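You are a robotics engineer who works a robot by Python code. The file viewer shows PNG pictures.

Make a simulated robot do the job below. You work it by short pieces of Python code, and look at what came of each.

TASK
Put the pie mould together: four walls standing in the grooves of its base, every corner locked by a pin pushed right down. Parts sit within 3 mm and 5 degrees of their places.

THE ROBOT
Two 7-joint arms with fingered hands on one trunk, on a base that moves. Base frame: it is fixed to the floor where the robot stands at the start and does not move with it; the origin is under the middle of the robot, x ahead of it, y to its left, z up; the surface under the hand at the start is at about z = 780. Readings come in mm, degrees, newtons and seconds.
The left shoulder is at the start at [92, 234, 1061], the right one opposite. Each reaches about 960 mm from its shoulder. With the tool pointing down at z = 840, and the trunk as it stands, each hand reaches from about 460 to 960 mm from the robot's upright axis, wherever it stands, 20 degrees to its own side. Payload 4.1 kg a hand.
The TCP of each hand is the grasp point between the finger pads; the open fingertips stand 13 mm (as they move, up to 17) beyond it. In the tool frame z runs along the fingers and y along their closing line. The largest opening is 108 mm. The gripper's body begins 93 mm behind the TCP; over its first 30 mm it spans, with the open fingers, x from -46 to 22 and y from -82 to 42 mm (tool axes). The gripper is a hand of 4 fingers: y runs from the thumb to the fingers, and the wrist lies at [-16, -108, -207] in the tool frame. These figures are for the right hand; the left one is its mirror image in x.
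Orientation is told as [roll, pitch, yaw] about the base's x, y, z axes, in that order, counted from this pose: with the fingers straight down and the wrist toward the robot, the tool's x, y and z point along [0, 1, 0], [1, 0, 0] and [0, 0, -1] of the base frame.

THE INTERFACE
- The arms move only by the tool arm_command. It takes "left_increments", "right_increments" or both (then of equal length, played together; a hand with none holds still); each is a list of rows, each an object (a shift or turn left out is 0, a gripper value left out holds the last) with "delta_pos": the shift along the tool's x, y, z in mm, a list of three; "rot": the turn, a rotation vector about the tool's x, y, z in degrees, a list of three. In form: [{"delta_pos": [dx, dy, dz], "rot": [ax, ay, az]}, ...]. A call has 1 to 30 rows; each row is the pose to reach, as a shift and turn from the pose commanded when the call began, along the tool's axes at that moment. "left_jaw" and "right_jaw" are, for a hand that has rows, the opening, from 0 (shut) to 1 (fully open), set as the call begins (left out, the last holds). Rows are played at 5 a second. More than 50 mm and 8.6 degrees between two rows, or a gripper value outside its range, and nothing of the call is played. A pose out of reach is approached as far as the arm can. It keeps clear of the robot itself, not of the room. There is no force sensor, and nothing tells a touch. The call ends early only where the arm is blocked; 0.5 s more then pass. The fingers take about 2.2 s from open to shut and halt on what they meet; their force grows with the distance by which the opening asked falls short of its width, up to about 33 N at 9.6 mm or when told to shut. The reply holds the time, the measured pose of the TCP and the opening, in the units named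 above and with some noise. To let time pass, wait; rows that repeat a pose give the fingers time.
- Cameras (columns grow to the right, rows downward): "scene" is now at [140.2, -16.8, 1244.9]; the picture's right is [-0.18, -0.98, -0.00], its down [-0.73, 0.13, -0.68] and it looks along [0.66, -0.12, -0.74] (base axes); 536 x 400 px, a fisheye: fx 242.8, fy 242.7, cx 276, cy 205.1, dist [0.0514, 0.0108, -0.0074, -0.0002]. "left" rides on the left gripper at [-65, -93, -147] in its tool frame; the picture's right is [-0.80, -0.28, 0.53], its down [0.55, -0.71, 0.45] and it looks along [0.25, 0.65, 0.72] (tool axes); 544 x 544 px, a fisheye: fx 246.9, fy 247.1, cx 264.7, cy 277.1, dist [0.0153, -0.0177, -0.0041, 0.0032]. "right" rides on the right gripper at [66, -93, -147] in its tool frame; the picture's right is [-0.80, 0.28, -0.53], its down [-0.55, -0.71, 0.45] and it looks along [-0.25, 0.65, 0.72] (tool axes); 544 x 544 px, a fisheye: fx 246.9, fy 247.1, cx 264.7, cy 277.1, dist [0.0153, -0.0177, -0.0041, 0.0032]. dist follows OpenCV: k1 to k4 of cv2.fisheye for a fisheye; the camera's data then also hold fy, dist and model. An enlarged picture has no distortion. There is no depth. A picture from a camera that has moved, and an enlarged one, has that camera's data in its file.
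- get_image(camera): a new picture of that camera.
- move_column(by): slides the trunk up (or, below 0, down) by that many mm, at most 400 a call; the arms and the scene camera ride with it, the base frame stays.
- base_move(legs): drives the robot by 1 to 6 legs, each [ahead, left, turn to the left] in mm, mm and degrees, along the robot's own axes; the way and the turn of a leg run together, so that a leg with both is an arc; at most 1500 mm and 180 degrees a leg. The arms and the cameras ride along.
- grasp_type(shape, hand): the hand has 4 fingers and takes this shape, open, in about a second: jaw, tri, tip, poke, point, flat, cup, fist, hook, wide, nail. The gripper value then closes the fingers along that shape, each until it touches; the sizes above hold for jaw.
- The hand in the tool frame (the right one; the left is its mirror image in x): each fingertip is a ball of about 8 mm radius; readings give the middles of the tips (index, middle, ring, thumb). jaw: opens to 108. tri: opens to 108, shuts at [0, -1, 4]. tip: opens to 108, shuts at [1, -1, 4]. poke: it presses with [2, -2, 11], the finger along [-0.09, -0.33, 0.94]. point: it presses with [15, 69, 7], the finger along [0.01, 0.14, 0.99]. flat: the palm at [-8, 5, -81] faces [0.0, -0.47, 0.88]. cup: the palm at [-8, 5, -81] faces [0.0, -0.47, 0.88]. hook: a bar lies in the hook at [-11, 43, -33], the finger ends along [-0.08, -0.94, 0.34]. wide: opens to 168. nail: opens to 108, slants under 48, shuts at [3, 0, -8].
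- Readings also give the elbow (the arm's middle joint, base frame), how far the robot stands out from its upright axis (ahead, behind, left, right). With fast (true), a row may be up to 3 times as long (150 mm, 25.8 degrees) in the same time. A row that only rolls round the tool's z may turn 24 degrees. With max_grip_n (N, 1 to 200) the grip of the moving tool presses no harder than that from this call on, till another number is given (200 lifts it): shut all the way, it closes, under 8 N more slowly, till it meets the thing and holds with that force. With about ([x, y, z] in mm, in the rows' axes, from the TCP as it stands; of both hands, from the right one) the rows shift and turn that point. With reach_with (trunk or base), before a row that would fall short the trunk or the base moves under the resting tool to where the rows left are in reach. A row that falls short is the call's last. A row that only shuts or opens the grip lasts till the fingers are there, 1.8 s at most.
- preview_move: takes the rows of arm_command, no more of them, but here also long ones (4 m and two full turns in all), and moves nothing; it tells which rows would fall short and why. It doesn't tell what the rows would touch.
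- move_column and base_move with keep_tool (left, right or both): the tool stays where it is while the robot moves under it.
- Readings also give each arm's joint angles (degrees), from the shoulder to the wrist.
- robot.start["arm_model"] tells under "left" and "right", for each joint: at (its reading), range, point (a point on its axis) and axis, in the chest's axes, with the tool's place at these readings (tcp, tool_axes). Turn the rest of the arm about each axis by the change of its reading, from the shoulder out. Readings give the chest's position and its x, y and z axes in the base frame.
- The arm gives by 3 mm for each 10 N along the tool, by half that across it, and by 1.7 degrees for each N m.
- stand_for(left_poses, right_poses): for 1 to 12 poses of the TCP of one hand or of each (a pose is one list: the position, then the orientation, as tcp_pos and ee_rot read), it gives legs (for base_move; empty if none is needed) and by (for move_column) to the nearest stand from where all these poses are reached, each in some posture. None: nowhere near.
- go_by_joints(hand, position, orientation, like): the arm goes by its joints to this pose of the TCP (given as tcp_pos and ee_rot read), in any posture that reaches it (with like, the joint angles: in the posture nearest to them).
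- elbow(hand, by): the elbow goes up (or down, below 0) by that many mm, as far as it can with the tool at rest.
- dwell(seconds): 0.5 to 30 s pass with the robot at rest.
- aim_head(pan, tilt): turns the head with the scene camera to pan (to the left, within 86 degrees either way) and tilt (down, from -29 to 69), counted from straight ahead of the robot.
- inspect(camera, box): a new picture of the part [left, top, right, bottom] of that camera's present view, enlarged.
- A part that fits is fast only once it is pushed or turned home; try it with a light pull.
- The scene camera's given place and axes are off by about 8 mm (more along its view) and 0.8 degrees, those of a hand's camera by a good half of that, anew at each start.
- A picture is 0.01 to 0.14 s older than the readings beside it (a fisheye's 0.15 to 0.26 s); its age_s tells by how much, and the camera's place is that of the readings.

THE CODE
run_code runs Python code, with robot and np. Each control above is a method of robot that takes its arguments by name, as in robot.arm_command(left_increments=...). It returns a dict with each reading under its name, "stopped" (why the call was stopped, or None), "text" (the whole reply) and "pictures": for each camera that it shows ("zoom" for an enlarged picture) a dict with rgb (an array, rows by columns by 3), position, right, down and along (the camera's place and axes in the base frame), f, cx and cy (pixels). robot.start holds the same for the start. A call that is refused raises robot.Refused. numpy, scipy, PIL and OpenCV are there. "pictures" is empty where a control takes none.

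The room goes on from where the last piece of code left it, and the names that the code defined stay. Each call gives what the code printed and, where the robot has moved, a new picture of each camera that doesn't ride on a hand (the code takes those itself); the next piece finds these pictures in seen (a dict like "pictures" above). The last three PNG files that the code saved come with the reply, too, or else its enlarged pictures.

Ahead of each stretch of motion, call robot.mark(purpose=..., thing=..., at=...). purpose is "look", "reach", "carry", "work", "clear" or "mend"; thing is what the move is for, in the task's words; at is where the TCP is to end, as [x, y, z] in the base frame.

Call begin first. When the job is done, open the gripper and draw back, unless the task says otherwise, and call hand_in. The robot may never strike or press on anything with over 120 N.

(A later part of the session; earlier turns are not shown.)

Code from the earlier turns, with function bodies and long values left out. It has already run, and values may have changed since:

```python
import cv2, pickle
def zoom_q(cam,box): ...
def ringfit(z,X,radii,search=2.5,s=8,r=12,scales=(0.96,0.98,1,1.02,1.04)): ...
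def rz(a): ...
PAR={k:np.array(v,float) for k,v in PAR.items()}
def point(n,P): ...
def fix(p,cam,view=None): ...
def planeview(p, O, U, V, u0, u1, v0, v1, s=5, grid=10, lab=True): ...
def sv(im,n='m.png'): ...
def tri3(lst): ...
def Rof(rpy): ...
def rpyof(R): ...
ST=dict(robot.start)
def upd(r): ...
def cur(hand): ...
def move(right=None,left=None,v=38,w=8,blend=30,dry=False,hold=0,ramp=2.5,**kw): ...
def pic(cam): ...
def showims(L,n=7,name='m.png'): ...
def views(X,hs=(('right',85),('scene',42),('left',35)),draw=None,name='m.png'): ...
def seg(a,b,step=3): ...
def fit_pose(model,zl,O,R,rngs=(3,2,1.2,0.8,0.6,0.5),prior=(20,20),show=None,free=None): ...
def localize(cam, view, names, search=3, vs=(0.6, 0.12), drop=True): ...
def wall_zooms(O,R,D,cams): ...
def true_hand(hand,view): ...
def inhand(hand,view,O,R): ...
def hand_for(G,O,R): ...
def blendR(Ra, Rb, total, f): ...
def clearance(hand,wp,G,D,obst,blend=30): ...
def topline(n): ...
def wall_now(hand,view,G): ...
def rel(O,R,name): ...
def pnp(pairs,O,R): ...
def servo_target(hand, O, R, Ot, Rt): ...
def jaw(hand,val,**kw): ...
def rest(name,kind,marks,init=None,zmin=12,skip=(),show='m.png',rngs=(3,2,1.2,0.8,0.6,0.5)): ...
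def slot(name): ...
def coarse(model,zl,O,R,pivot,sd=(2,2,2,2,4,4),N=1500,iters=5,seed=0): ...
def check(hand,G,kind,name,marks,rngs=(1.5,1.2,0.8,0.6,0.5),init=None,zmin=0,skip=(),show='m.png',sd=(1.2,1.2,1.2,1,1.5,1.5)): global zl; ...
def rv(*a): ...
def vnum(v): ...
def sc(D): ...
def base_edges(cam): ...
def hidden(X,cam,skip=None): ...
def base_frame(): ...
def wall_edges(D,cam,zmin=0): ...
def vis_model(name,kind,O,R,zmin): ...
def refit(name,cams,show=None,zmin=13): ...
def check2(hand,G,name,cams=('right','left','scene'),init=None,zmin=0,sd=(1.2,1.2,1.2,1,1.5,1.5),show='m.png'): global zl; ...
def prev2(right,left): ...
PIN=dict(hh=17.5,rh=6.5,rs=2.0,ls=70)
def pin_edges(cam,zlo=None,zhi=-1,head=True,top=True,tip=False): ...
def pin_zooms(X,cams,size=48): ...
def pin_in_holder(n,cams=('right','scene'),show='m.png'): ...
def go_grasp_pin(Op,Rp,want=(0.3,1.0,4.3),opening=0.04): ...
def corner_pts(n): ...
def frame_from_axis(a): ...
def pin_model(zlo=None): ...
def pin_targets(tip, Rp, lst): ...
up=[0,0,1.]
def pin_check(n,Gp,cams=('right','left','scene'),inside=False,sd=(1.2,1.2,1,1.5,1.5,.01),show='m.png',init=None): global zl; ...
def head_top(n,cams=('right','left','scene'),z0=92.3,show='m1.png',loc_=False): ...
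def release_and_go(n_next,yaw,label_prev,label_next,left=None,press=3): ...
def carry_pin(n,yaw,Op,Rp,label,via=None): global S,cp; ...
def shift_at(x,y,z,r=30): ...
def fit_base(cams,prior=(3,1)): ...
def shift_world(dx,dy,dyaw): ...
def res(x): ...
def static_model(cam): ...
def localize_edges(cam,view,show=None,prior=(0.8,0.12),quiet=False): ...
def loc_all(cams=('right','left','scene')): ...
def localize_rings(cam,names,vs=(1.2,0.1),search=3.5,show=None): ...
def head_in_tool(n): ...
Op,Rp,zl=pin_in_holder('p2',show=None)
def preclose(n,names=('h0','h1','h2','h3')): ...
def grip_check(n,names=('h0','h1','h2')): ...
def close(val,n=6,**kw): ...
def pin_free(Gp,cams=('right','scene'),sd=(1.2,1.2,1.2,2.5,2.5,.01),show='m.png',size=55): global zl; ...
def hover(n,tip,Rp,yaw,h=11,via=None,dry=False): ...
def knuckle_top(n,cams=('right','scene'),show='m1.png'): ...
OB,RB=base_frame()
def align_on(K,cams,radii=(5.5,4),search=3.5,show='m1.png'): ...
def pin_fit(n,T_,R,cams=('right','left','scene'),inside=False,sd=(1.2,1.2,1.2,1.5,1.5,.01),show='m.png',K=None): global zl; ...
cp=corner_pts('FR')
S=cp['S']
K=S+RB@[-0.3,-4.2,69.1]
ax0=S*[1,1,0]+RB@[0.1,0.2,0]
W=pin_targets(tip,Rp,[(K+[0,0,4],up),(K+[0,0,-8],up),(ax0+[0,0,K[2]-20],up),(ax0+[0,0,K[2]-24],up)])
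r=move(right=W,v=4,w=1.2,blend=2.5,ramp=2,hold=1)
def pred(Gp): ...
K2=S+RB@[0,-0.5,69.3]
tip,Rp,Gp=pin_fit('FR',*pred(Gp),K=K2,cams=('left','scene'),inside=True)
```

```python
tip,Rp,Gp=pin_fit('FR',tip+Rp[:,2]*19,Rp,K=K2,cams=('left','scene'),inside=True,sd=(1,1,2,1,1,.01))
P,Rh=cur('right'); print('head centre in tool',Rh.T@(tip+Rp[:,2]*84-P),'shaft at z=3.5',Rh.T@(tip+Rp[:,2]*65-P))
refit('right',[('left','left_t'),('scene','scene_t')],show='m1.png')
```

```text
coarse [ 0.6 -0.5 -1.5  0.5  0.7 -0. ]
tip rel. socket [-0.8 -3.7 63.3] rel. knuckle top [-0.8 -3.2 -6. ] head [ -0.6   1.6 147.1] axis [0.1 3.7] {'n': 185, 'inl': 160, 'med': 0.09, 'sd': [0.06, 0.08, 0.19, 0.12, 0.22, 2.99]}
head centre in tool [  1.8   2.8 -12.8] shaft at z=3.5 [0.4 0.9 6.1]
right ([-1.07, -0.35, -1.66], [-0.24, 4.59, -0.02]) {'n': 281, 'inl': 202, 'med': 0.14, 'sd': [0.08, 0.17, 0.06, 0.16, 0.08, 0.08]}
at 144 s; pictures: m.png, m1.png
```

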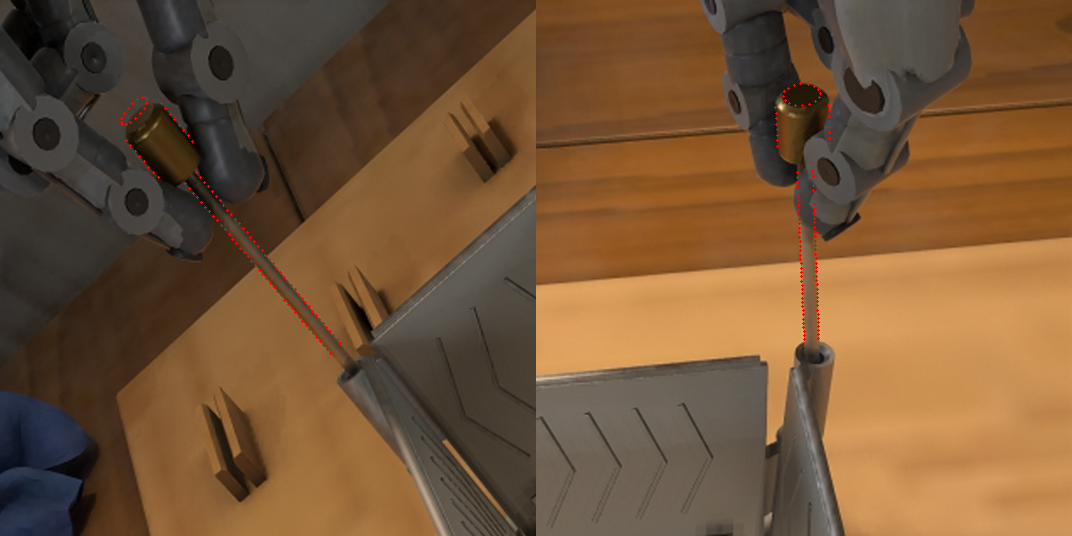

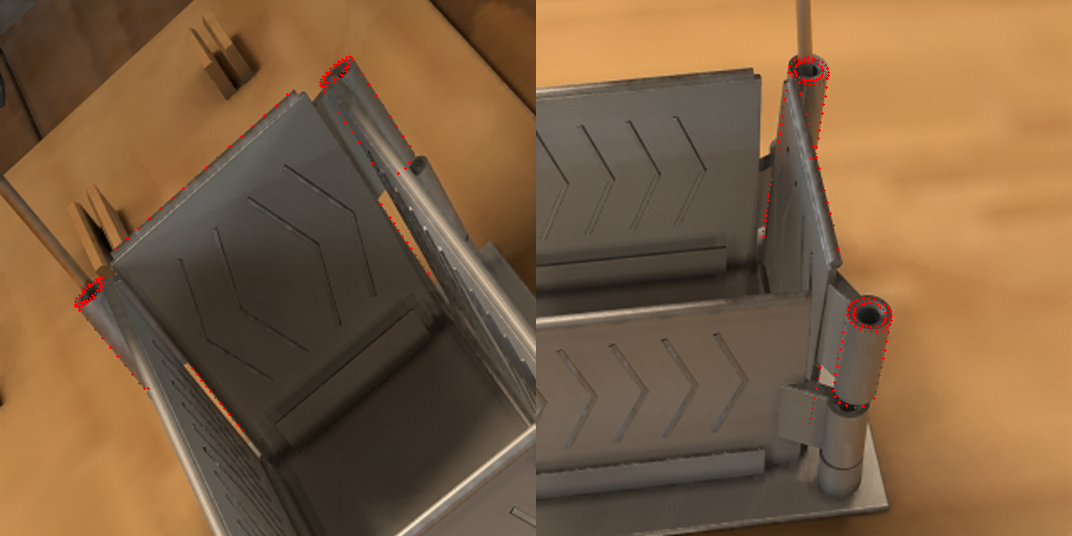

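```python
robot.mark(purpose='mend',thing='pin (far right corner)',at=(S+[0,0,95]).round(1).tolist())
p,R=cur('right')
r=move(right=[(p+RB@[0,-0.6,-4],R)],v=2,ramp=1.5)
close(0,6)
loc_all(('left','scene'))
tip,Rp,Gp=pin_fit('FR',tip-[0,0,2],Rp,K=K2,cams=('left','scene'),inside=True,sd=(1,1,2.5,1,1,.01))
P,Rh=cur('right'); print('head centre in tool',Rh.T@(tip+Rp[:,2]*84-P))
zs=views(K2+[0,0,40],hs=(('right',75),('scene',26),('left',22)),name='m1.png')
```

```text
rows 4 t 145.0 stopped None
  right [538.0, -113.3, 924.1] [1.1, -4.0, 21.8] w 7.1 q [118.1, 68.0, -106.8, 122.0, -105.6, 44.7, -112.2]
146.7 0.0 [[2.2, 5.0, 3.9], [-8.4, -3.6, -51.3], [-27.5, -7.4, -61.0], [2.1, -4.1, 2.5]] [538.0, -113.4, 924.3]
left_t [-0.39, -0.12, 0.97, 0.03, -0.06, 0.03] 145 189 0.09
scene_t [-0.08, 0.04, 0.19, 0.01, -0.0, 0.01] 251 280 0.05
coarse [-0.1  0.7  9.6  0.7  2.   0. ]
tip rel. socket [-4.  -2.1 70.7] rel. knuckle top [-4.  -1.6  1.4] head [ -0.7   2.6 154.5] axis [2.3 3.2] {'n': 70, 'inl': 45, 'med': 0.2, 'sd': [0.1, 0.12, 0.17, 0.43, 0.37, 2.99]}
head centre in tool [  4.6   4.7 -24.5]
at 147 s; pictures: scene, m.png, m1.png
```

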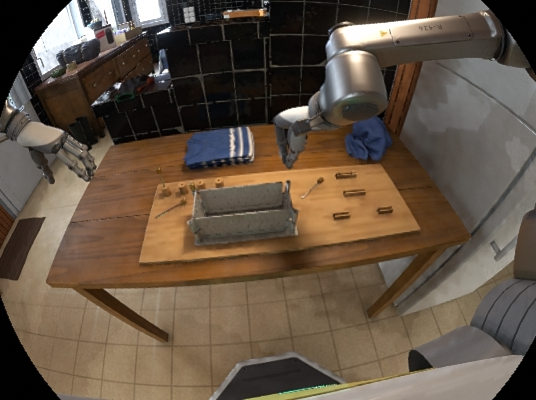

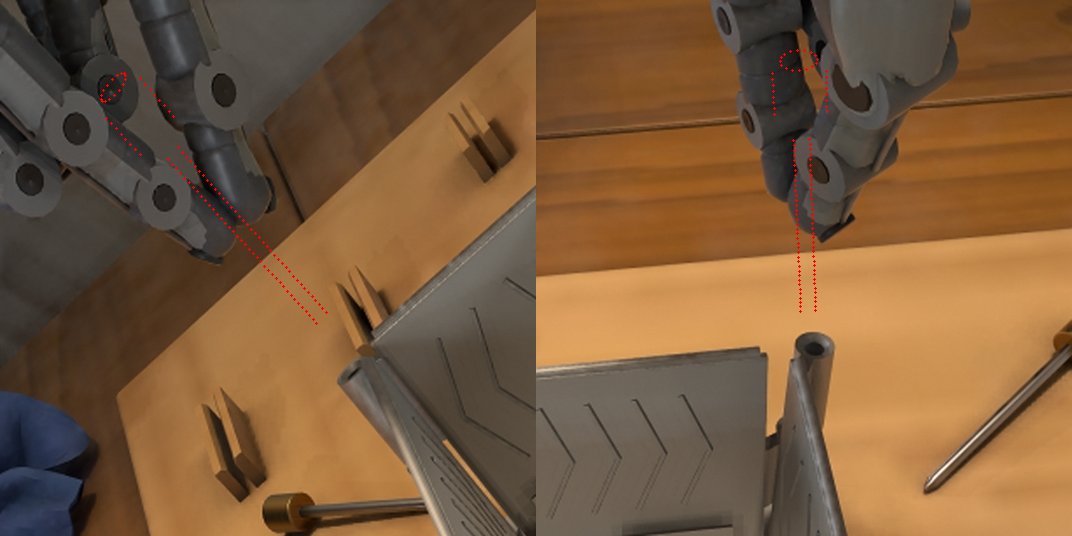

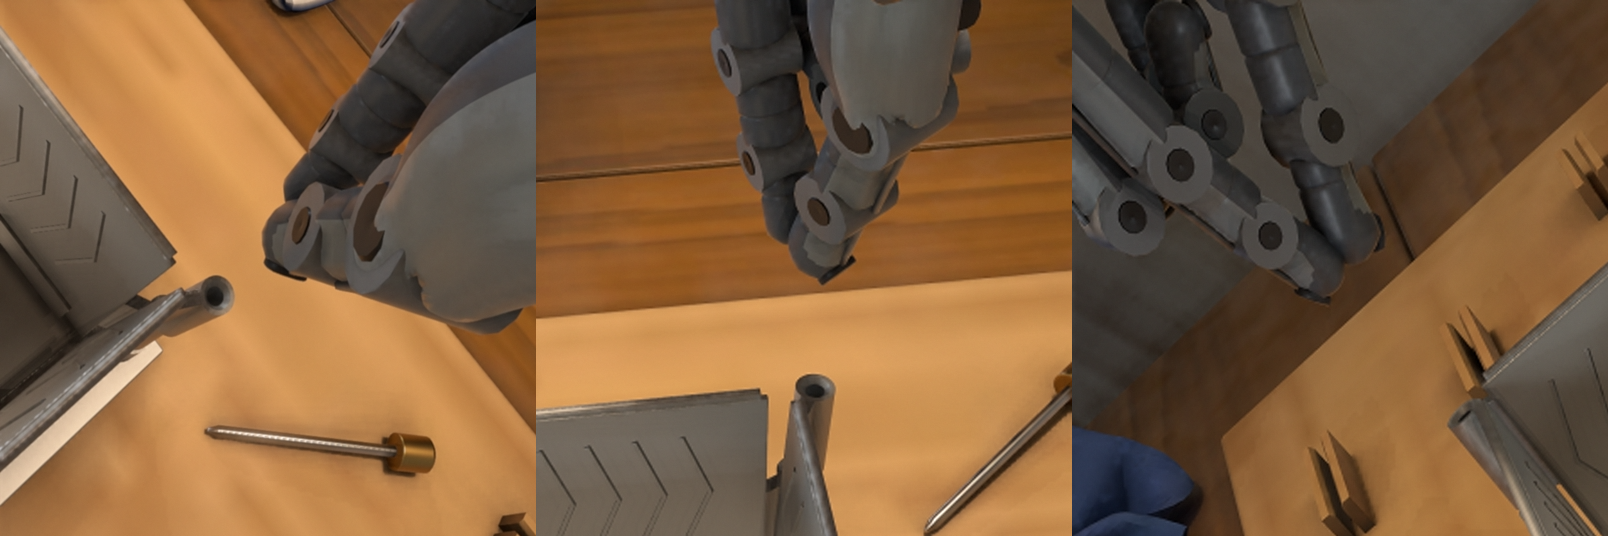

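```python
r=upd(robot.dwell(seconds=0.5))
loc_all()
OB,RB=base_frame(); ims=[]
for n in ('NL','NR'):
    S_=corner_pts(n)['S']
    for cam in (('left','scene') if n=='NL' else ('scene',)):
        z=pin_zooms(S_+[0,0,40],(cam,),45)[0]; d_=S_-z['position']; d_[2]=0; d_/=np.linalg.norm(d_)
        ims.append(planeview(z,S_-d_*5.5,np.cross(d_,[0,0,1]),[0,0,1],-20,20,-5,85,s=8,grid=5))
sv(np.hstack(ims),'m1.png')
qs=fix(pic('scene'),'scene','scene_t'); qr=fix(pic('right'),'right','right_t')
zA=fix(zoom_q('scene',[292,168,336,208]),'scene','scene_t'); zB=fix(zoom_q('scene',[148,188,196,228]),'scene','scene_t')
sv(np.hstack([planeview(zA,[0,0,797],[0,-1,0],[1,0,0],100,240,500,640,s=5,grid=10),planeview(zB,[0,0,797],[0,-1,0],[1,0,0],-240,-100,500,640,s=5,grid=10)]))
```

```text
right_t [0.03, 0.63, -0.42, -0.01, -0.02, 0.05] 285 305 0.05
left_t [-0.42, -0.17, 0.95, 0.03, -0.05, 0.02] 147 189 0.1
scene_t [-0.1, -0.09, 0.34, 0.0, -0.0, -0.01] 248 276 0.05
at 147 s; pictures: scene, m1.png, m.png
```

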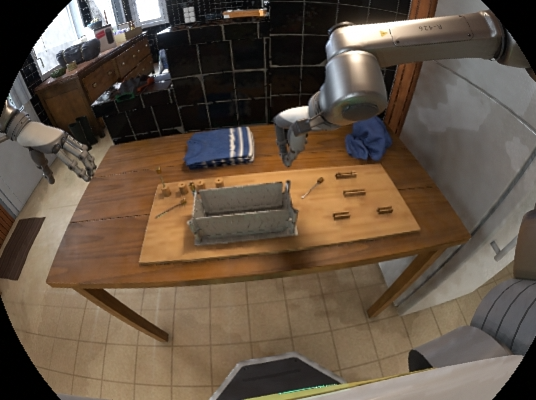

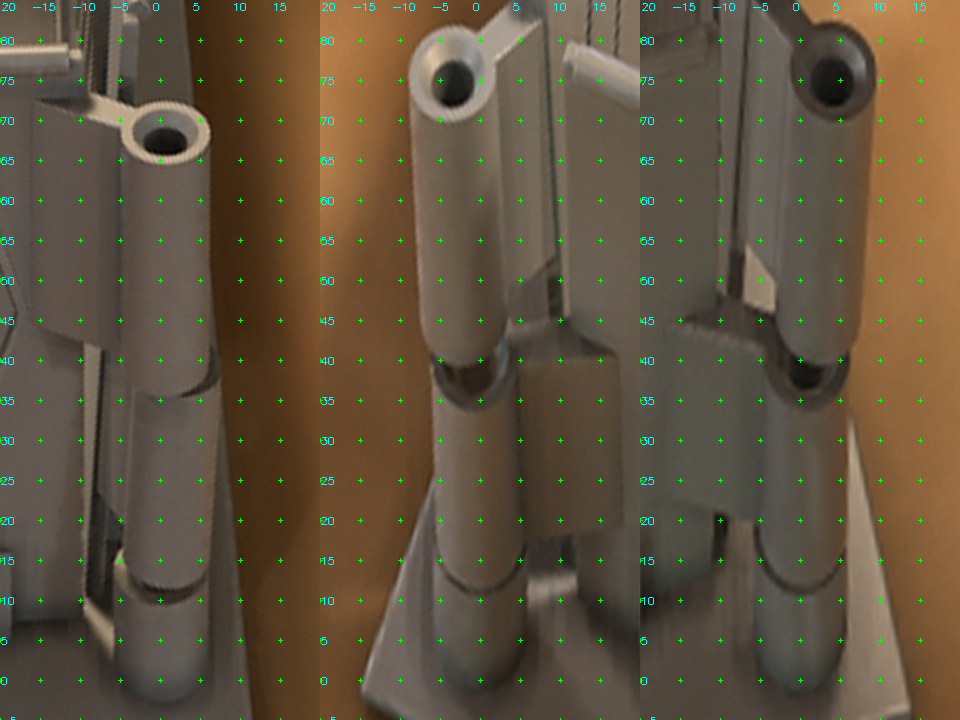

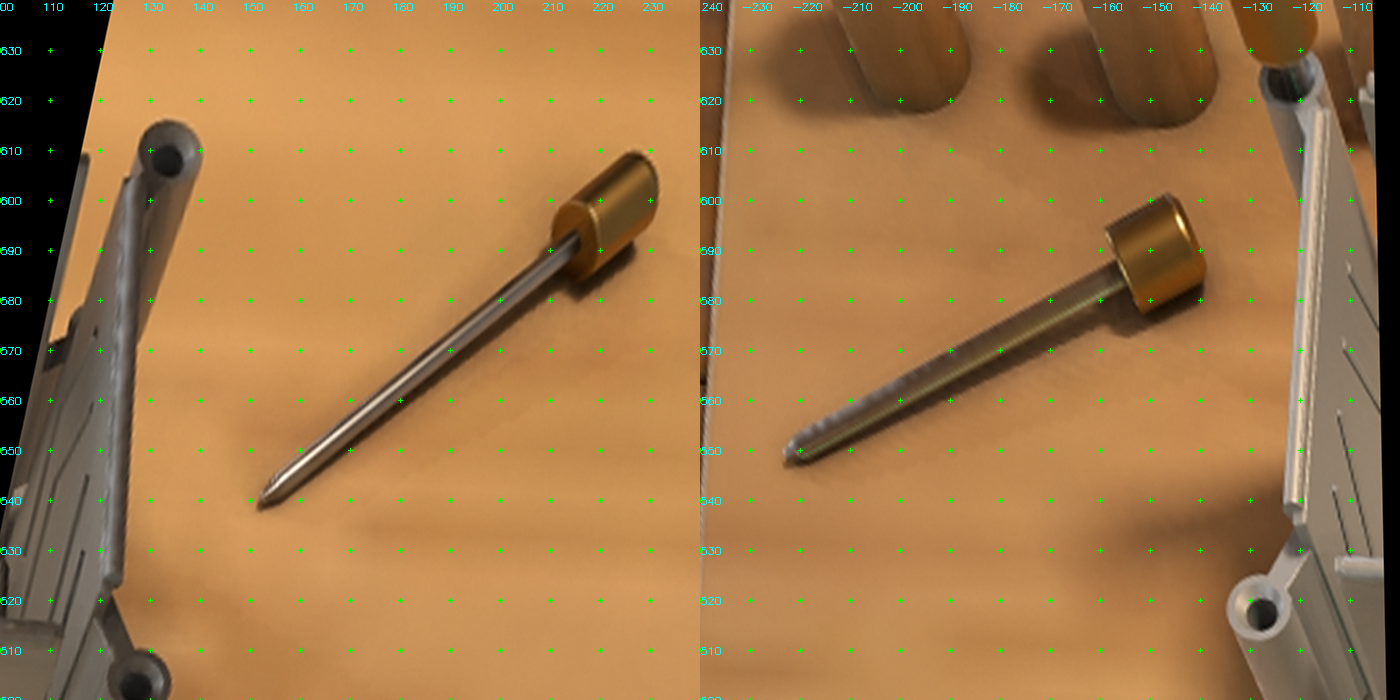

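```python
import inspect as _ins
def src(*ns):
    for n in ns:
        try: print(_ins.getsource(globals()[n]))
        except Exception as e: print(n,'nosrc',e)
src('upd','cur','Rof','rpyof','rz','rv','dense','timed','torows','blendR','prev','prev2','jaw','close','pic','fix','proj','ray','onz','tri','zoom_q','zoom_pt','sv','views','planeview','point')
```

```text
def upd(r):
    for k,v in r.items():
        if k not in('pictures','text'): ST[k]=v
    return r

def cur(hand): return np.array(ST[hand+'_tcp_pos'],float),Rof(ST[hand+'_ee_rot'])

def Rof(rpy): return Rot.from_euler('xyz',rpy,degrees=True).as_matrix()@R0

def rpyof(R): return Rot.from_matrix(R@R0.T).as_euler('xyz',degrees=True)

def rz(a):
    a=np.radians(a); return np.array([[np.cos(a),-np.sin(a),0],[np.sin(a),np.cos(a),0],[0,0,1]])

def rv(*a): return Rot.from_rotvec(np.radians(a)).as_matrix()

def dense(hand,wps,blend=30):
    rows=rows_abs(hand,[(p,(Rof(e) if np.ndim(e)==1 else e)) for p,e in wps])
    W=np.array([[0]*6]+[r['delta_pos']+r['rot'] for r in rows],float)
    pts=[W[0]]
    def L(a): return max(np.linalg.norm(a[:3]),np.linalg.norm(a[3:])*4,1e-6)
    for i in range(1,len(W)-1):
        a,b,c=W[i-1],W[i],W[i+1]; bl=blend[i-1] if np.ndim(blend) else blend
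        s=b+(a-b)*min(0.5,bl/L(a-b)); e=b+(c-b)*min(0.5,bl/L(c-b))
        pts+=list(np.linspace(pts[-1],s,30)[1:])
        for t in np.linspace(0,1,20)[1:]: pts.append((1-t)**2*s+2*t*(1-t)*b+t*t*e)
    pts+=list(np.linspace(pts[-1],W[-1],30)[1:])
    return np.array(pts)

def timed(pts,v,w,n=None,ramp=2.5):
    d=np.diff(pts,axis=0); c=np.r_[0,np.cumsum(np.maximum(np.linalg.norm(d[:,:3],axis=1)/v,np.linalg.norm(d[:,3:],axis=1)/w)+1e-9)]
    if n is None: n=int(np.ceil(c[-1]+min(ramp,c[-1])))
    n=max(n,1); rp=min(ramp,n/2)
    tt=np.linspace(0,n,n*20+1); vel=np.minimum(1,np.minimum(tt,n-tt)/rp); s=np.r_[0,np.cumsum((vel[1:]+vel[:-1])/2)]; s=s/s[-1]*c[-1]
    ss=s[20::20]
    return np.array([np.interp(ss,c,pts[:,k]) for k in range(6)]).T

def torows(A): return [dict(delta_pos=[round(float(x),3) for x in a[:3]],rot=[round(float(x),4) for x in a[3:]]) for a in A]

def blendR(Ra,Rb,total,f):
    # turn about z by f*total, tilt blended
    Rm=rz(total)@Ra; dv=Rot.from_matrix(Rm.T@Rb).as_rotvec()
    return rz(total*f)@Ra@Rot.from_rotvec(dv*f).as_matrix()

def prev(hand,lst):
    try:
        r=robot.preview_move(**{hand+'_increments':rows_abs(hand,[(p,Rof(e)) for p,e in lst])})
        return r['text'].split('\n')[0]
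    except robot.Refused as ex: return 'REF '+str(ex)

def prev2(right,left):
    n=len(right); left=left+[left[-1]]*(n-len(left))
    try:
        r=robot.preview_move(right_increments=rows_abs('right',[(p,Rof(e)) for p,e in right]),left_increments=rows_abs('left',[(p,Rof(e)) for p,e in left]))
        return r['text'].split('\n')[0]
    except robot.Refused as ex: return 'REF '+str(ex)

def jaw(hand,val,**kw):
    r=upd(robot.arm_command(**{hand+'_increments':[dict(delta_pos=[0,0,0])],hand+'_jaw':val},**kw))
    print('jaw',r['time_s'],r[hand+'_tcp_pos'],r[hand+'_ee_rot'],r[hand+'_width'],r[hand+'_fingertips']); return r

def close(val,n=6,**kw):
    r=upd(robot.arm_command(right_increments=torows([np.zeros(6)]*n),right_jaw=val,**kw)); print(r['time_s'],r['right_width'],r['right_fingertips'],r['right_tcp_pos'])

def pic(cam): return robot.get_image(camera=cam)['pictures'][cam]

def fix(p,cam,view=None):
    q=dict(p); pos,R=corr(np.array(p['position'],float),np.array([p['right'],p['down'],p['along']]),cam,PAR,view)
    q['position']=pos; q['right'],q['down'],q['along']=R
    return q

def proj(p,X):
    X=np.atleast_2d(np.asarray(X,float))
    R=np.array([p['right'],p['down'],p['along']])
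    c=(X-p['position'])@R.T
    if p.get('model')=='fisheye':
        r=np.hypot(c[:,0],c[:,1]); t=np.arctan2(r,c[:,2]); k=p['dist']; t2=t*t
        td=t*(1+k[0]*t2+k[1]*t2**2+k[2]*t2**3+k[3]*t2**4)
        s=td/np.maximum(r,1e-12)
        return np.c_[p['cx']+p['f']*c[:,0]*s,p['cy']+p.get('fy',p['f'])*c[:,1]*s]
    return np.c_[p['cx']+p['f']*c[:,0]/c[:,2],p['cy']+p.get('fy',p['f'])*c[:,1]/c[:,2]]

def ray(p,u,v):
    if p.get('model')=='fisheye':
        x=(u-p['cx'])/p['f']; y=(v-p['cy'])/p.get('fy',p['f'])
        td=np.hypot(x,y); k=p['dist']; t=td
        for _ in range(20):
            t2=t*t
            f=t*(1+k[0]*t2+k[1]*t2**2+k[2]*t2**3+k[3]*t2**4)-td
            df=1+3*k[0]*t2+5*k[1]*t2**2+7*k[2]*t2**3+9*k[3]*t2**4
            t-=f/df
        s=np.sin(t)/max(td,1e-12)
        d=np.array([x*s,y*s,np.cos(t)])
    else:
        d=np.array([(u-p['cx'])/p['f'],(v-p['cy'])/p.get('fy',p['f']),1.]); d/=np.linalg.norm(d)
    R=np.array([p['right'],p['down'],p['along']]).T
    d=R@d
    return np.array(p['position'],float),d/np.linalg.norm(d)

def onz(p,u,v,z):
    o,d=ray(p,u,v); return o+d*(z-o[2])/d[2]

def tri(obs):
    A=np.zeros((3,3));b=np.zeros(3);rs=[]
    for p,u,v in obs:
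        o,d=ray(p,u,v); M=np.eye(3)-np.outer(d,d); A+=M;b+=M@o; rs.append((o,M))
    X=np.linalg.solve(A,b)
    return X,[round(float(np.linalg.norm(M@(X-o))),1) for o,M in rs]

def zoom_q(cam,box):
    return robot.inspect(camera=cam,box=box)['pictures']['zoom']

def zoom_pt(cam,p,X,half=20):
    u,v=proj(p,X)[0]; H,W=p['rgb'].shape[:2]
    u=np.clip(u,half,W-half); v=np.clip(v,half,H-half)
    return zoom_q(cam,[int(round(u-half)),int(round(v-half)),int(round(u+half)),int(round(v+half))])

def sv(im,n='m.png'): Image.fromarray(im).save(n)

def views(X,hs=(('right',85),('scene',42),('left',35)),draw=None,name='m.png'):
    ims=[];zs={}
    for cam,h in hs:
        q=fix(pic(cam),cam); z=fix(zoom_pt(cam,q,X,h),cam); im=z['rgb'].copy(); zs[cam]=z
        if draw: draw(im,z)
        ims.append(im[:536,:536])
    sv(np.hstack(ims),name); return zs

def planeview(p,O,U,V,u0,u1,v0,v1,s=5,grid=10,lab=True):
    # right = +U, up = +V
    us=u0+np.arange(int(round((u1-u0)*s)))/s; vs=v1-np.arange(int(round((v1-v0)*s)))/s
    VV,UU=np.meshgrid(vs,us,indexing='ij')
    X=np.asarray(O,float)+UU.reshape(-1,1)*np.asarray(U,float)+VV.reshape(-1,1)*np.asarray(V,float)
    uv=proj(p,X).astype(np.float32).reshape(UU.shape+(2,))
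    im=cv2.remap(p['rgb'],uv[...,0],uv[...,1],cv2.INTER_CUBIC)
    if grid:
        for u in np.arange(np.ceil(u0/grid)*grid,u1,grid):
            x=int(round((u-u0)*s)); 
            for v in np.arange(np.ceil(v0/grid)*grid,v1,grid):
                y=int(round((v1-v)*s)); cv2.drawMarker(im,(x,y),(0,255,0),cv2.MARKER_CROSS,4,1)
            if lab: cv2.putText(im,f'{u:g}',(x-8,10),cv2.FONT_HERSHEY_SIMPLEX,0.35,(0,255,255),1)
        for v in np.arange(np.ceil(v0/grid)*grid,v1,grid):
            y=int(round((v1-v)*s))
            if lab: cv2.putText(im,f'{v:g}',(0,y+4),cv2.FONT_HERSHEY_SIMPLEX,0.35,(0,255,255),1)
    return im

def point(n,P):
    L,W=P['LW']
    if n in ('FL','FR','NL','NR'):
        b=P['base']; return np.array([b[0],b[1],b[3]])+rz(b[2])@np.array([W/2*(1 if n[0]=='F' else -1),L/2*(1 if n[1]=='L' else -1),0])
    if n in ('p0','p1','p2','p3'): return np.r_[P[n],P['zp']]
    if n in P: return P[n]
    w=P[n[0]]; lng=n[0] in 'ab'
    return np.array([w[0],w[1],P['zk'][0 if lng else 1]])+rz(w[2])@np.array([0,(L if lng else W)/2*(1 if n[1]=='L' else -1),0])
at 147 s; pictures: none, as the robot has not moved
```

```python
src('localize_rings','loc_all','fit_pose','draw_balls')
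for c in ('scene','right','left'):
    p=pic(c); im=cv2.resize(p['rgb'],None,fx=1.8,fy=1.8,interpolation=cv2.INTER_CUBIC); sv(im,c+'.png')
print({k:ST[k] for k in ST if k not in('text','pictures','arm_model')})
```

```text
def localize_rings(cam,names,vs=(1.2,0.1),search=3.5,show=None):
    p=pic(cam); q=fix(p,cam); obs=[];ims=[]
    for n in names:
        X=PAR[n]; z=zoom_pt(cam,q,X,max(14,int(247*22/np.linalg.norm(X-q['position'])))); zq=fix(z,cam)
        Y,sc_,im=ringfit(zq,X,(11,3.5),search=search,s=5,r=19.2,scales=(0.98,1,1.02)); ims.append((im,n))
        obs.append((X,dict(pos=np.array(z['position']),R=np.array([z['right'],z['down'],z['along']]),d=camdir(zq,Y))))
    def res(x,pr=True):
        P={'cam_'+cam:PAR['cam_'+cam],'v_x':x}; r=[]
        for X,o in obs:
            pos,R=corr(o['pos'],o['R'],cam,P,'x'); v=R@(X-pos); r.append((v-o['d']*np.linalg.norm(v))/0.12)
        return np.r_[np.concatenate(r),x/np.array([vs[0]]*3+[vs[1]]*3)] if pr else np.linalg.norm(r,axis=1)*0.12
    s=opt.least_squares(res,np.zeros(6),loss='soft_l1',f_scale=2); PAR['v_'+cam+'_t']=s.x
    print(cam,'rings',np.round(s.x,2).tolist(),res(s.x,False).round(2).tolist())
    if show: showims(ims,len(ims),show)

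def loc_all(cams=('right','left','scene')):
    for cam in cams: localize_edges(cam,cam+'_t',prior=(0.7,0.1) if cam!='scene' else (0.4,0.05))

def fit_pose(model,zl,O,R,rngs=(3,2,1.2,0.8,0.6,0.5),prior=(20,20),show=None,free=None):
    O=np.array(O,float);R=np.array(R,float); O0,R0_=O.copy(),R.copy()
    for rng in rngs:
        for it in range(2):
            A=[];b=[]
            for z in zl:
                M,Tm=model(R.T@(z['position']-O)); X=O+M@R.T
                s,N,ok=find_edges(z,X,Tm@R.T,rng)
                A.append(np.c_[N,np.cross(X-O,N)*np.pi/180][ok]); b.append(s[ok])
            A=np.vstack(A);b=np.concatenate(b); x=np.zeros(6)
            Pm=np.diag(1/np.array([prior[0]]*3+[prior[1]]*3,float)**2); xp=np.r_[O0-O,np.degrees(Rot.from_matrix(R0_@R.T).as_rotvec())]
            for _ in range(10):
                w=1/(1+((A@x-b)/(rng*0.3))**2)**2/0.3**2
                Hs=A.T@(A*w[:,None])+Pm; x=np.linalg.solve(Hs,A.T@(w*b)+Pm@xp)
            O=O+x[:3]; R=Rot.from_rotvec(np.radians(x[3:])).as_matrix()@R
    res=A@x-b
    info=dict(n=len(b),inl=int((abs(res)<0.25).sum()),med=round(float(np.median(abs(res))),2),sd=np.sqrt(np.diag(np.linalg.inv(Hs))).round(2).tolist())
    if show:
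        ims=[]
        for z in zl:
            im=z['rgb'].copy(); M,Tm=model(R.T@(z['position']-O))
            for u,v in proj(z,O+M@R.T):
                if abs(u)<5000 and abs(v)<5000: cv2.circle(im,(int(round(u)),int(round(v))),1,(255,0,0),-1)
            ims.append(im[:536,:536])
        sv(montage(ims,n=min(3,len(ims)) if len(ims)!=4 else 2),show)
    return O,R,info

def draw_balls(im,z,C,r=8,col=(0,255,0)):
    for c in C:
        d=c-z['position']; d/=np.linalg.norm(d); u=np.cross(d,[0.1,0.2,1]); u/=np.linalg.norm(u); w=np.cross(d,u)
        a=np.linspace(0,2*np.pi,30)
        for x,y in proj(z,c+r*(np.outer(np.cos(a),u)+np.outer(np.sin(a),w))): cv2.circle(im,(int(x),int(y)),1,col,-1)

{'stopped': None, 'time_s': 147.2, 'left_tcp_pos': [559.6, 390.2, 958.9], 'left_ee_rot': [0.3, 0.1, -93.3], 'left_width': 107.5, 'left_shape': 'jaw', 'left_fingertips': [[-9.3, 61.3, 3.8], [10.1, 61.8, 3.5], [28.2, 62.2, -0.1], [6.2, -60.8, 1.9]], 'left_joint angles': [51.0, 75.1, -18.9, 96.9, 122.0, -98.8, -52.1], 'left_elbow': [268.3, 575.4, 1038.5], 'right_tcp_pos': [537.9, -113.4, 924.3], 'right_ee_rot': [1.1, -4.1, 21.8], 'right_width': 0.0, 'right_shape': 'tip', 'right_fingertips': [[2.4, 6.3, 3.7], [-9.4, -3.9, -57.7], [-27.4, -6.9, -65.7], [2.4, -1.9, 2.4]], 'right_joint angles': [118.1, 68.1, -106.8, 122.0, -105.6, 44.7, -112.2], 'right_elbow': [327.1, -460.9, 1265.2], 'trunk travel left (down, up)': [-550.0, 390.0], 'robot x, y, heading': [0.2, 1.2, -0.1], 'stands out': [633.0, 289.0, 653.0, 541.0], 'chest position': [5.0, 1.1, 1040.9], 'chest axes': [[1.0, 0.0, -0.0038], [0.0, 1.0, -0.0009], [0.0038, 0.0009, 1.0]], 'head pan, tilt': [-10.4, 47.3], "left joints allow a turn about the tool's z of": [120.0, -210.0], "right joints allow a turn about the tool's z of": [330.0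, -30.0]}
at 147 s; pictures: scene.png, right.png, left.png
```

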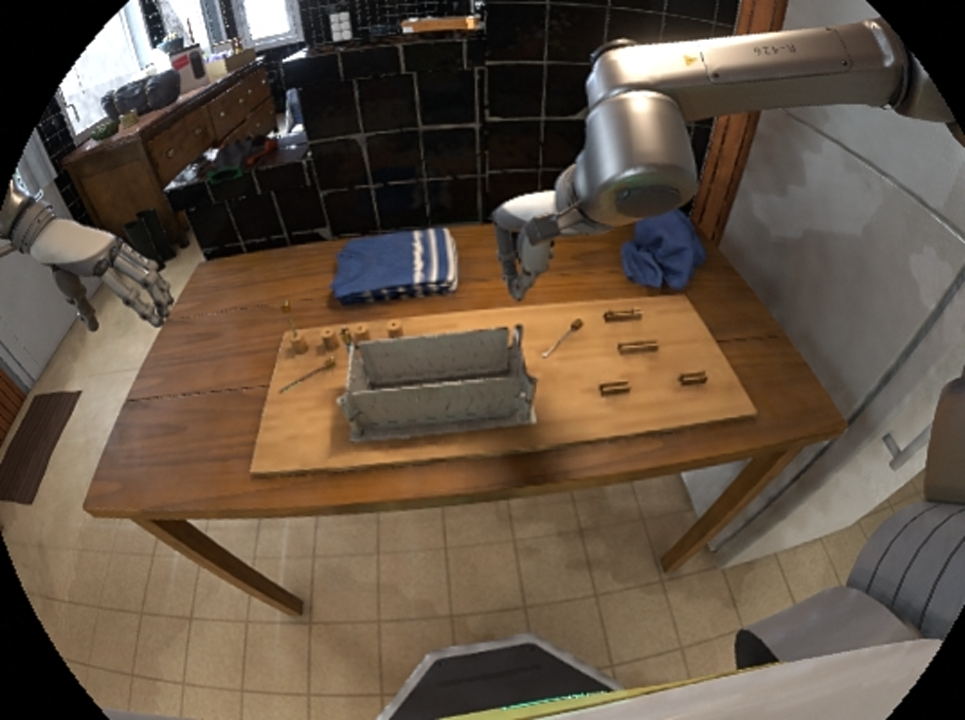

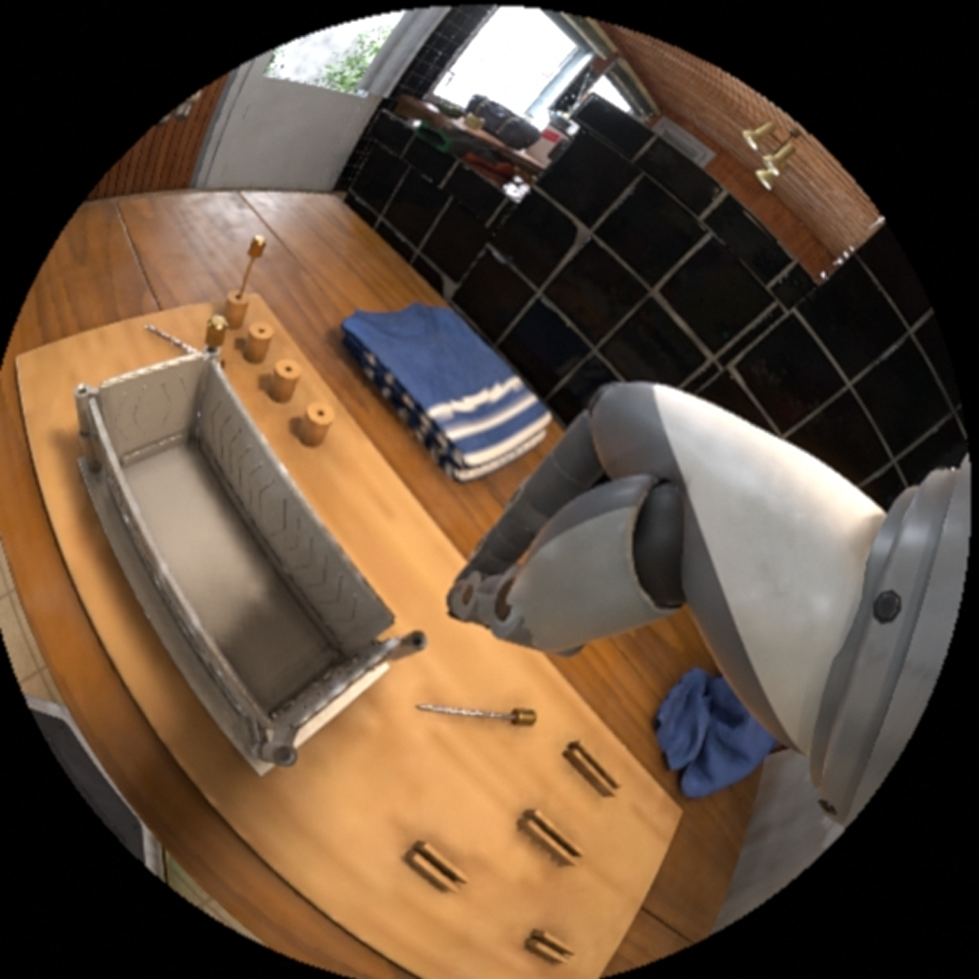

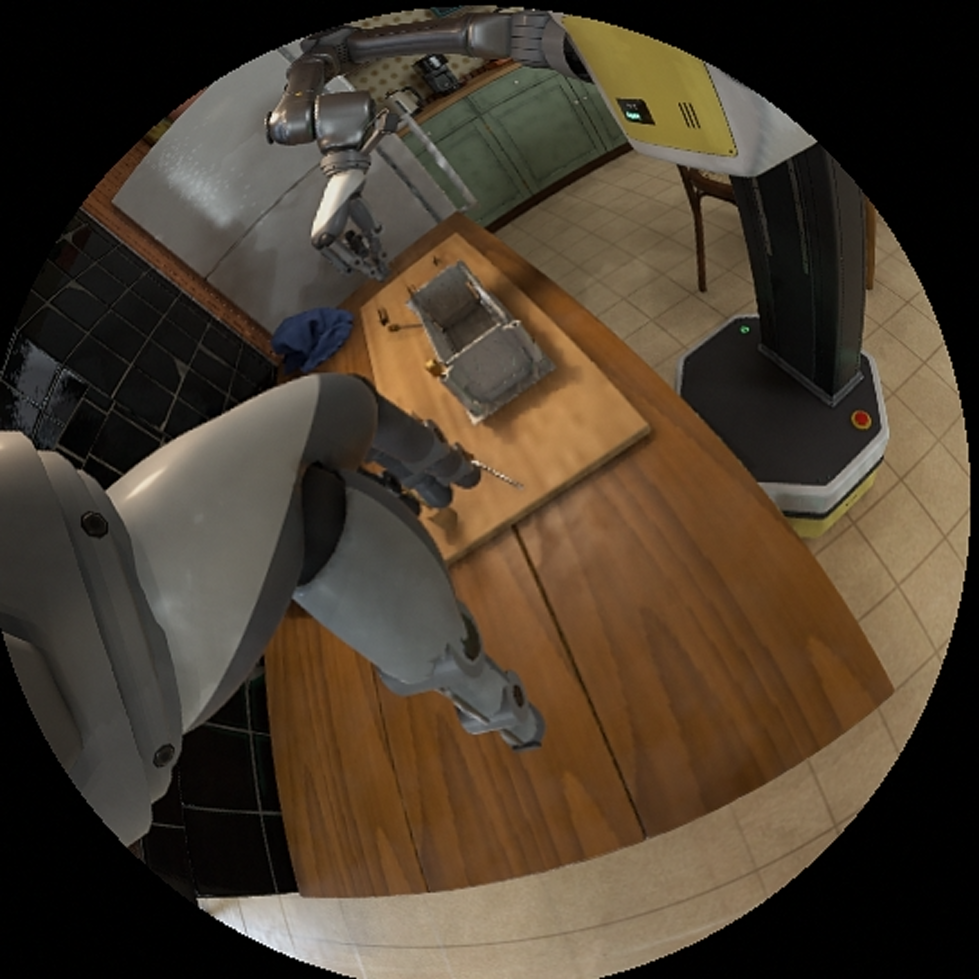

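```python
X=point('p0',PAR); yaw=10; Rg=Rof([0,0,yaw]); gp=X*[1,1,0]+[0,0,880.7]-Rg@[0.3,1.0,0]
robot.mark(purpose='reach',thing='pin in its holder',at=gp.round(1).tolist())
r=upd(robot.grasp_type(shape='tri',hand='right')); print(r['right_shape'],r['right_width'],r['right_tcp_pos'])
p,R=cur('right')
wp=[(np.r_[gp[:2]+(p[:2]-gp[:2])*0.12,930],Rg),(gp+[0,0,27],Rg)]
move(right=wp,dry=True,blend=30)
r=move(right=wp,blend=30,v=34,right_jaw=0.26,hold=2)
print(r['right_fingertips'])
localize_rings('right',['h0','h1','h2','h3'],show='m1.png'); localize_edges('scene','scene_t',prior=(0.4,0.05))
Op,Rp,zl=pin_in_holder('p0')
Y,c,im=head_in_tool('p0')
```

```text
tri 101.2 [538.0, -113.4, 924.2]
12 rows: every row is in reach
right fingertips at the last pose, as now bent (base frame): [[682.0, 217.0, 903.0], [686.0, 199.0, 905.0], [628.0, 171.0, 969.0], [577.0, 182.0, 906.0]]
rows 13 t 151.3 stopped None
  right [632.5, 198.9, 907.4] [0.2, 0.2, 10.4] w 27.1 q [117.0, 15.7, -98.9, 69.4, -91.7, 58.8, -107.1]
[[9.5, 22.1, 4.7], [-10.4, 20.7, 3.8], [-28.0, -8.0, -59.8], [-1.0, -21.9, 3.1]]
right rings [-0.06, 0.09, 0.19, 0.01, -0.01, -0.07] [0.01, 0.08, 0.12, 0.07]
scene_t [-0.1, -0.08, 0.31, 0.0, 0.0, -0.01] 255 279 0.05
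coarse [ 2.6 -1.4  0.1  1.3 -0.7  0. ]
p0 top [635.3 196.3 884.2] was [631.2 197.8 884.6] axis [ 1.1 -1.7] {'n': 146, 'inl': 124, 'med': 0.1, 'sd': [0.11, 0.05, 0.23, 0.14, 0.29, 3.0]}
p0 top [634.9 195.8 884.6] head centre in tool [-3.5  1.8 31.3]
at 151 s; pictures: scene, m1.png, m.png
```

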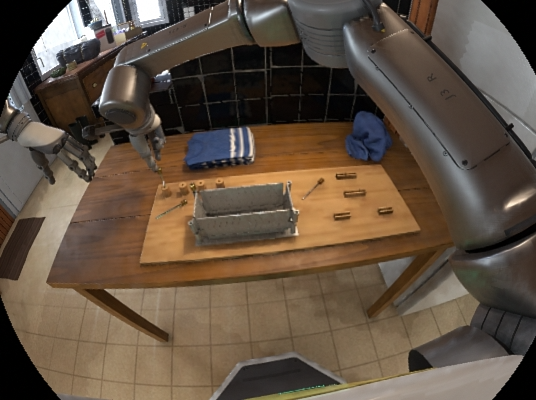

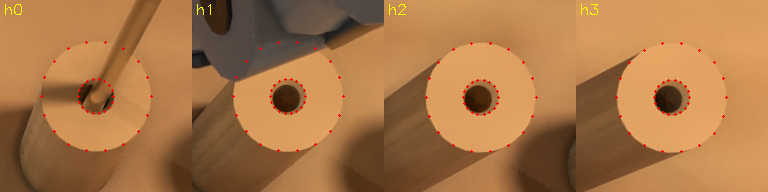

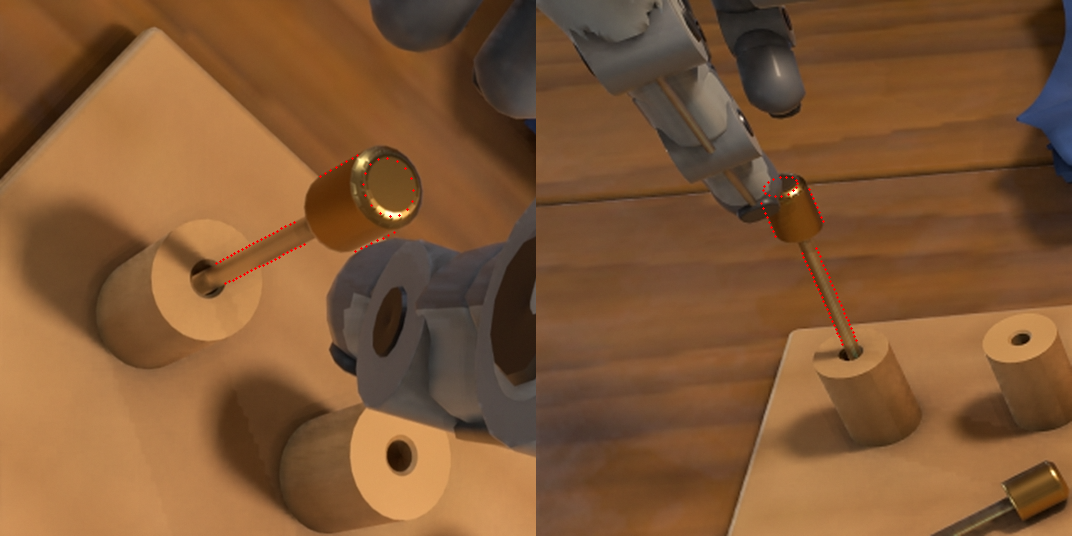

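```python
P,Rh=true_hand('right','right_t'); p,R=cur('right')
H=(Op+Rp@[0,0,9]+Y-[0,0,8.7])/2
d=H-(P+Rh@np.array([0.3,1.0,4.0])); print(d)
r=move(right=[(p+d*[1,1,0.4],R),(p+d,R)],v=10,blend=6,hold=2)
Y,c=preclose('p0')
print(ST['right_fingertips'])
```

```text
[  1.5  -3.2 -27.3]
rows 6 t 153.0 stopped None
  right [632.1, 195.6, 881.6] [0.2, 0.2, 10.4] w 27.1 q [115.4, 15.0, -100.2, 70.2, -93.9, 57.2, -105.0]
right rings [0.95, -0.1, -0.15, -0.02, 0.04, -0.0] [0.03, 0.08, 0.09, 0.06]
hand [632.5 194.9 882.3] [632.1, 195.6, 881.6]
p0 top [633.7 198.7 884.6] head centre in tool [3.5 2.  6.4]
scene_t [-0.12, -0.09, 0.33, 0.01, -0.0, -0.01] 258 281 0.05
[[9.5, 22.1, 4.7], [-10.4, 20.7, 3.8], [-28.0, -8.0, -59.8], [-1.0, -21.9, 3.1]]
at 153 s; pictures: scene, m.png
```

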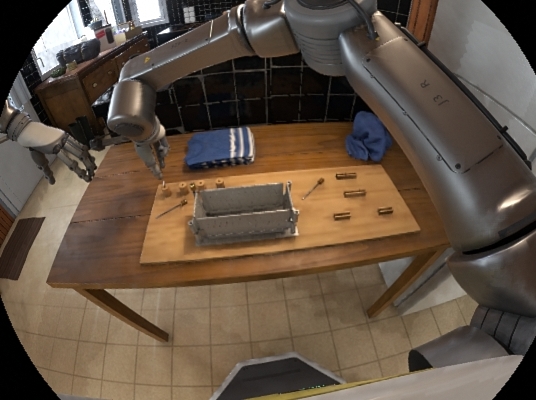

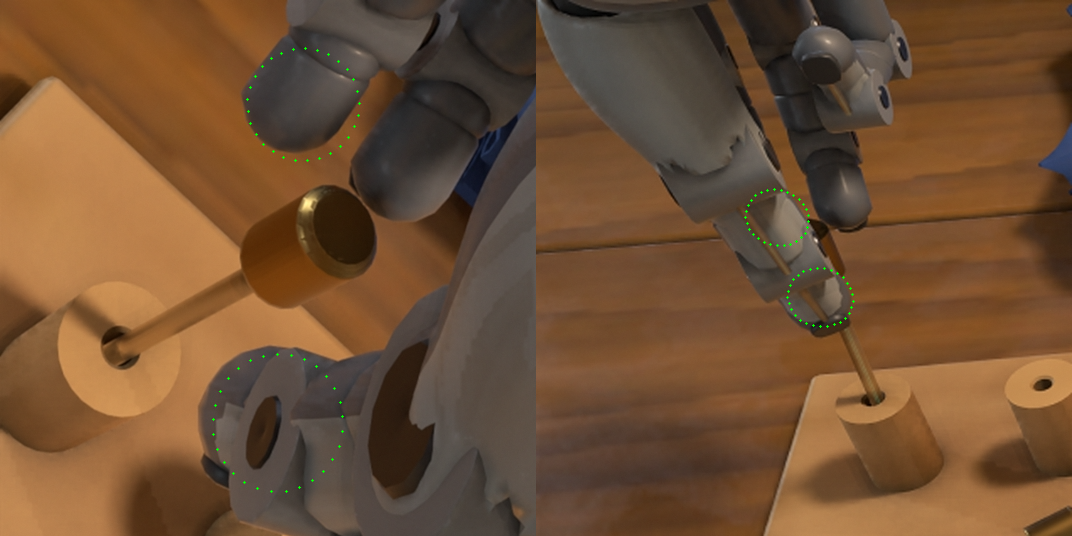

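```python
PAR['p0']=np.array([635.0,196.0])
Op,Rp,zl=pin_in_holder('p0',show='m.png')
Y,c,im=head_in_tool('p0'); sv(cv2.resize(im,None,fx=2.5,fy=2.5),'m1.png')
P,Rh=true_hand('right','right_t'); print(P, Rh.T@(Op+Rp@[0,0,9]-P))
for k in range(4):
    r=robot.get_image(camera='right'); print(r['right_tcp_pos'], r['pictures']['right']['position'])
```

```text
coarse [ 0.8  0.6  0.2  1.3  1.5 -0. ]
p0 top [635.7 196.5 885.6] was [635.  196.  884.6] axis [ 1.5 -1.6] {'n': 126, 'inl': 109, 'med': 0.09, 'sd': [0.13, 0.06, 0.27, 0.16, 0.32, 3.0]}
p0 top [636.2 196.7 884.6] head centre in tool [1.1 4.1 6.4]
[632.5 194.9 882.3] [1.2 3.3 5. ]
Traceback (most recent call last):
  File "code112", line 6, in <module>
    r=robot.get_image(camera='right'); print(r['right_tcp_pos'], r['pictures']['right']['position'])
                                             ~^^^^^^^^^^^^^^^^^
KeyError: 'right_tcp_pos'
at 153 s; pictures: m.png, m1.png
```

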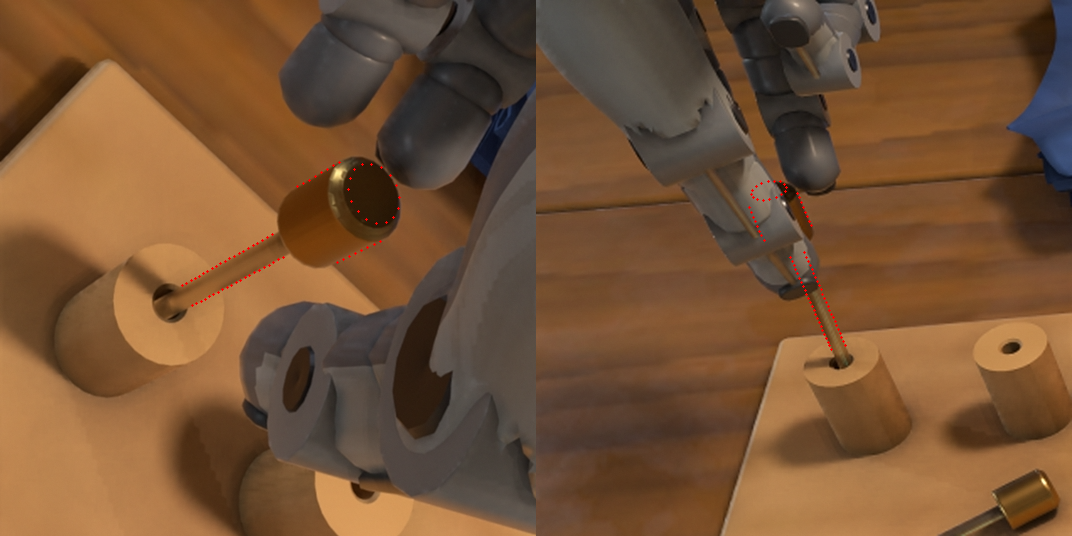

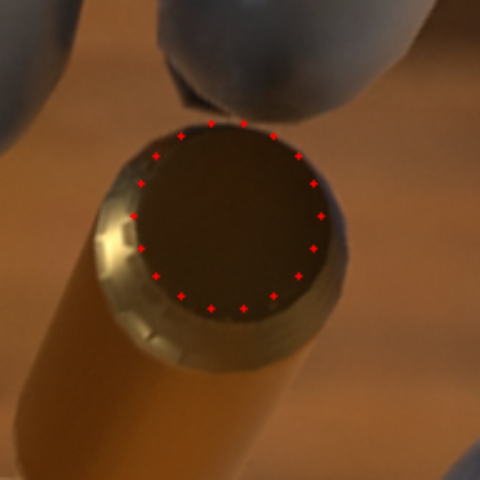

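```python
p_,R_=cur('right')
for k in range(4):
    q=pic('right'); print(q['position'], R_.T@(np.array(q['position'])-p_))
q0=robot.start['pictures']['right']; print(Rof(robot.start['right_ee_rot']).T@(np.array(q0['position'])-robot.start['right_tcp_pos']))
print(robot.get_image(camera='right').keys())
```

```text
[ 529.6  244.4 1029. ] [  67.   -92.5 -146.8]
[ 529.6  244.4 1029. ] [  67.   -92.5 -146.8]
[ 529.6  244.4 1029. ] [  67.   -92.5 -146.8]
[ 529.6  244.4 1029. ] [  67.   -92.5 -146.8]
[  65.3  -91.8 -148.2]
dict_keys(['stopped', 'text', 'taken', 'pictures'])
at 153 s; pictures: none, as the robot has not moved
```

```python
robot.mark(purpose='reach',thing='pin in its holder',at=ST['right_tcp_pos'])
r=jaw('right',0.04)
r=upd(robot.dwell(seconds=0.6)); print(r['right_width'],r['right_fingertips'])
PAR['p0']=np.array([633.5,196.5])
Op,Rp=grip_check('p0')
```

```text
jaw 154.3 [632.2, 195.7, 881.6] [0.2, 0.2, 10.4] 7.6 [[8.4, 10.1, 4.1], [-9.0, 9.0, 2.9], [-27.1, -8.2, -62.9], [0.3, -10.3, 1.7]]
6.0 [[9.9, 8.8, 3.6], [-10.1, 8.1, 2.7], [-27.4, -7.1, -68.0], [0.3, -10.3, 1.7]]
right rings [0.93, 0.22, -0.02, -0.01, 0.03, 0.02] [0.02, 0.03, 0.03]
scene_t [-0.11, -0.04, 0.24, 0.0, -0.0, -0.01] 255 280 0.05
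coarse [ 1.4  1.3  0.7  0.1  1.5 -0. ]
p0 top [635.1 197.3 885.8] was [633.5 196.5 884.6] axis [ 1.5 -0.7] {'n': 130, 'inl': 105, 'med': 0.1, 'sd': [0.16, 0.07, 0.26, 0.18, 0.35, 3.0]}
head centre in tool [2.  3.  4.5] axis in tool [-0.7  1.2]
at 155 s; pictures: scene, m.png
```

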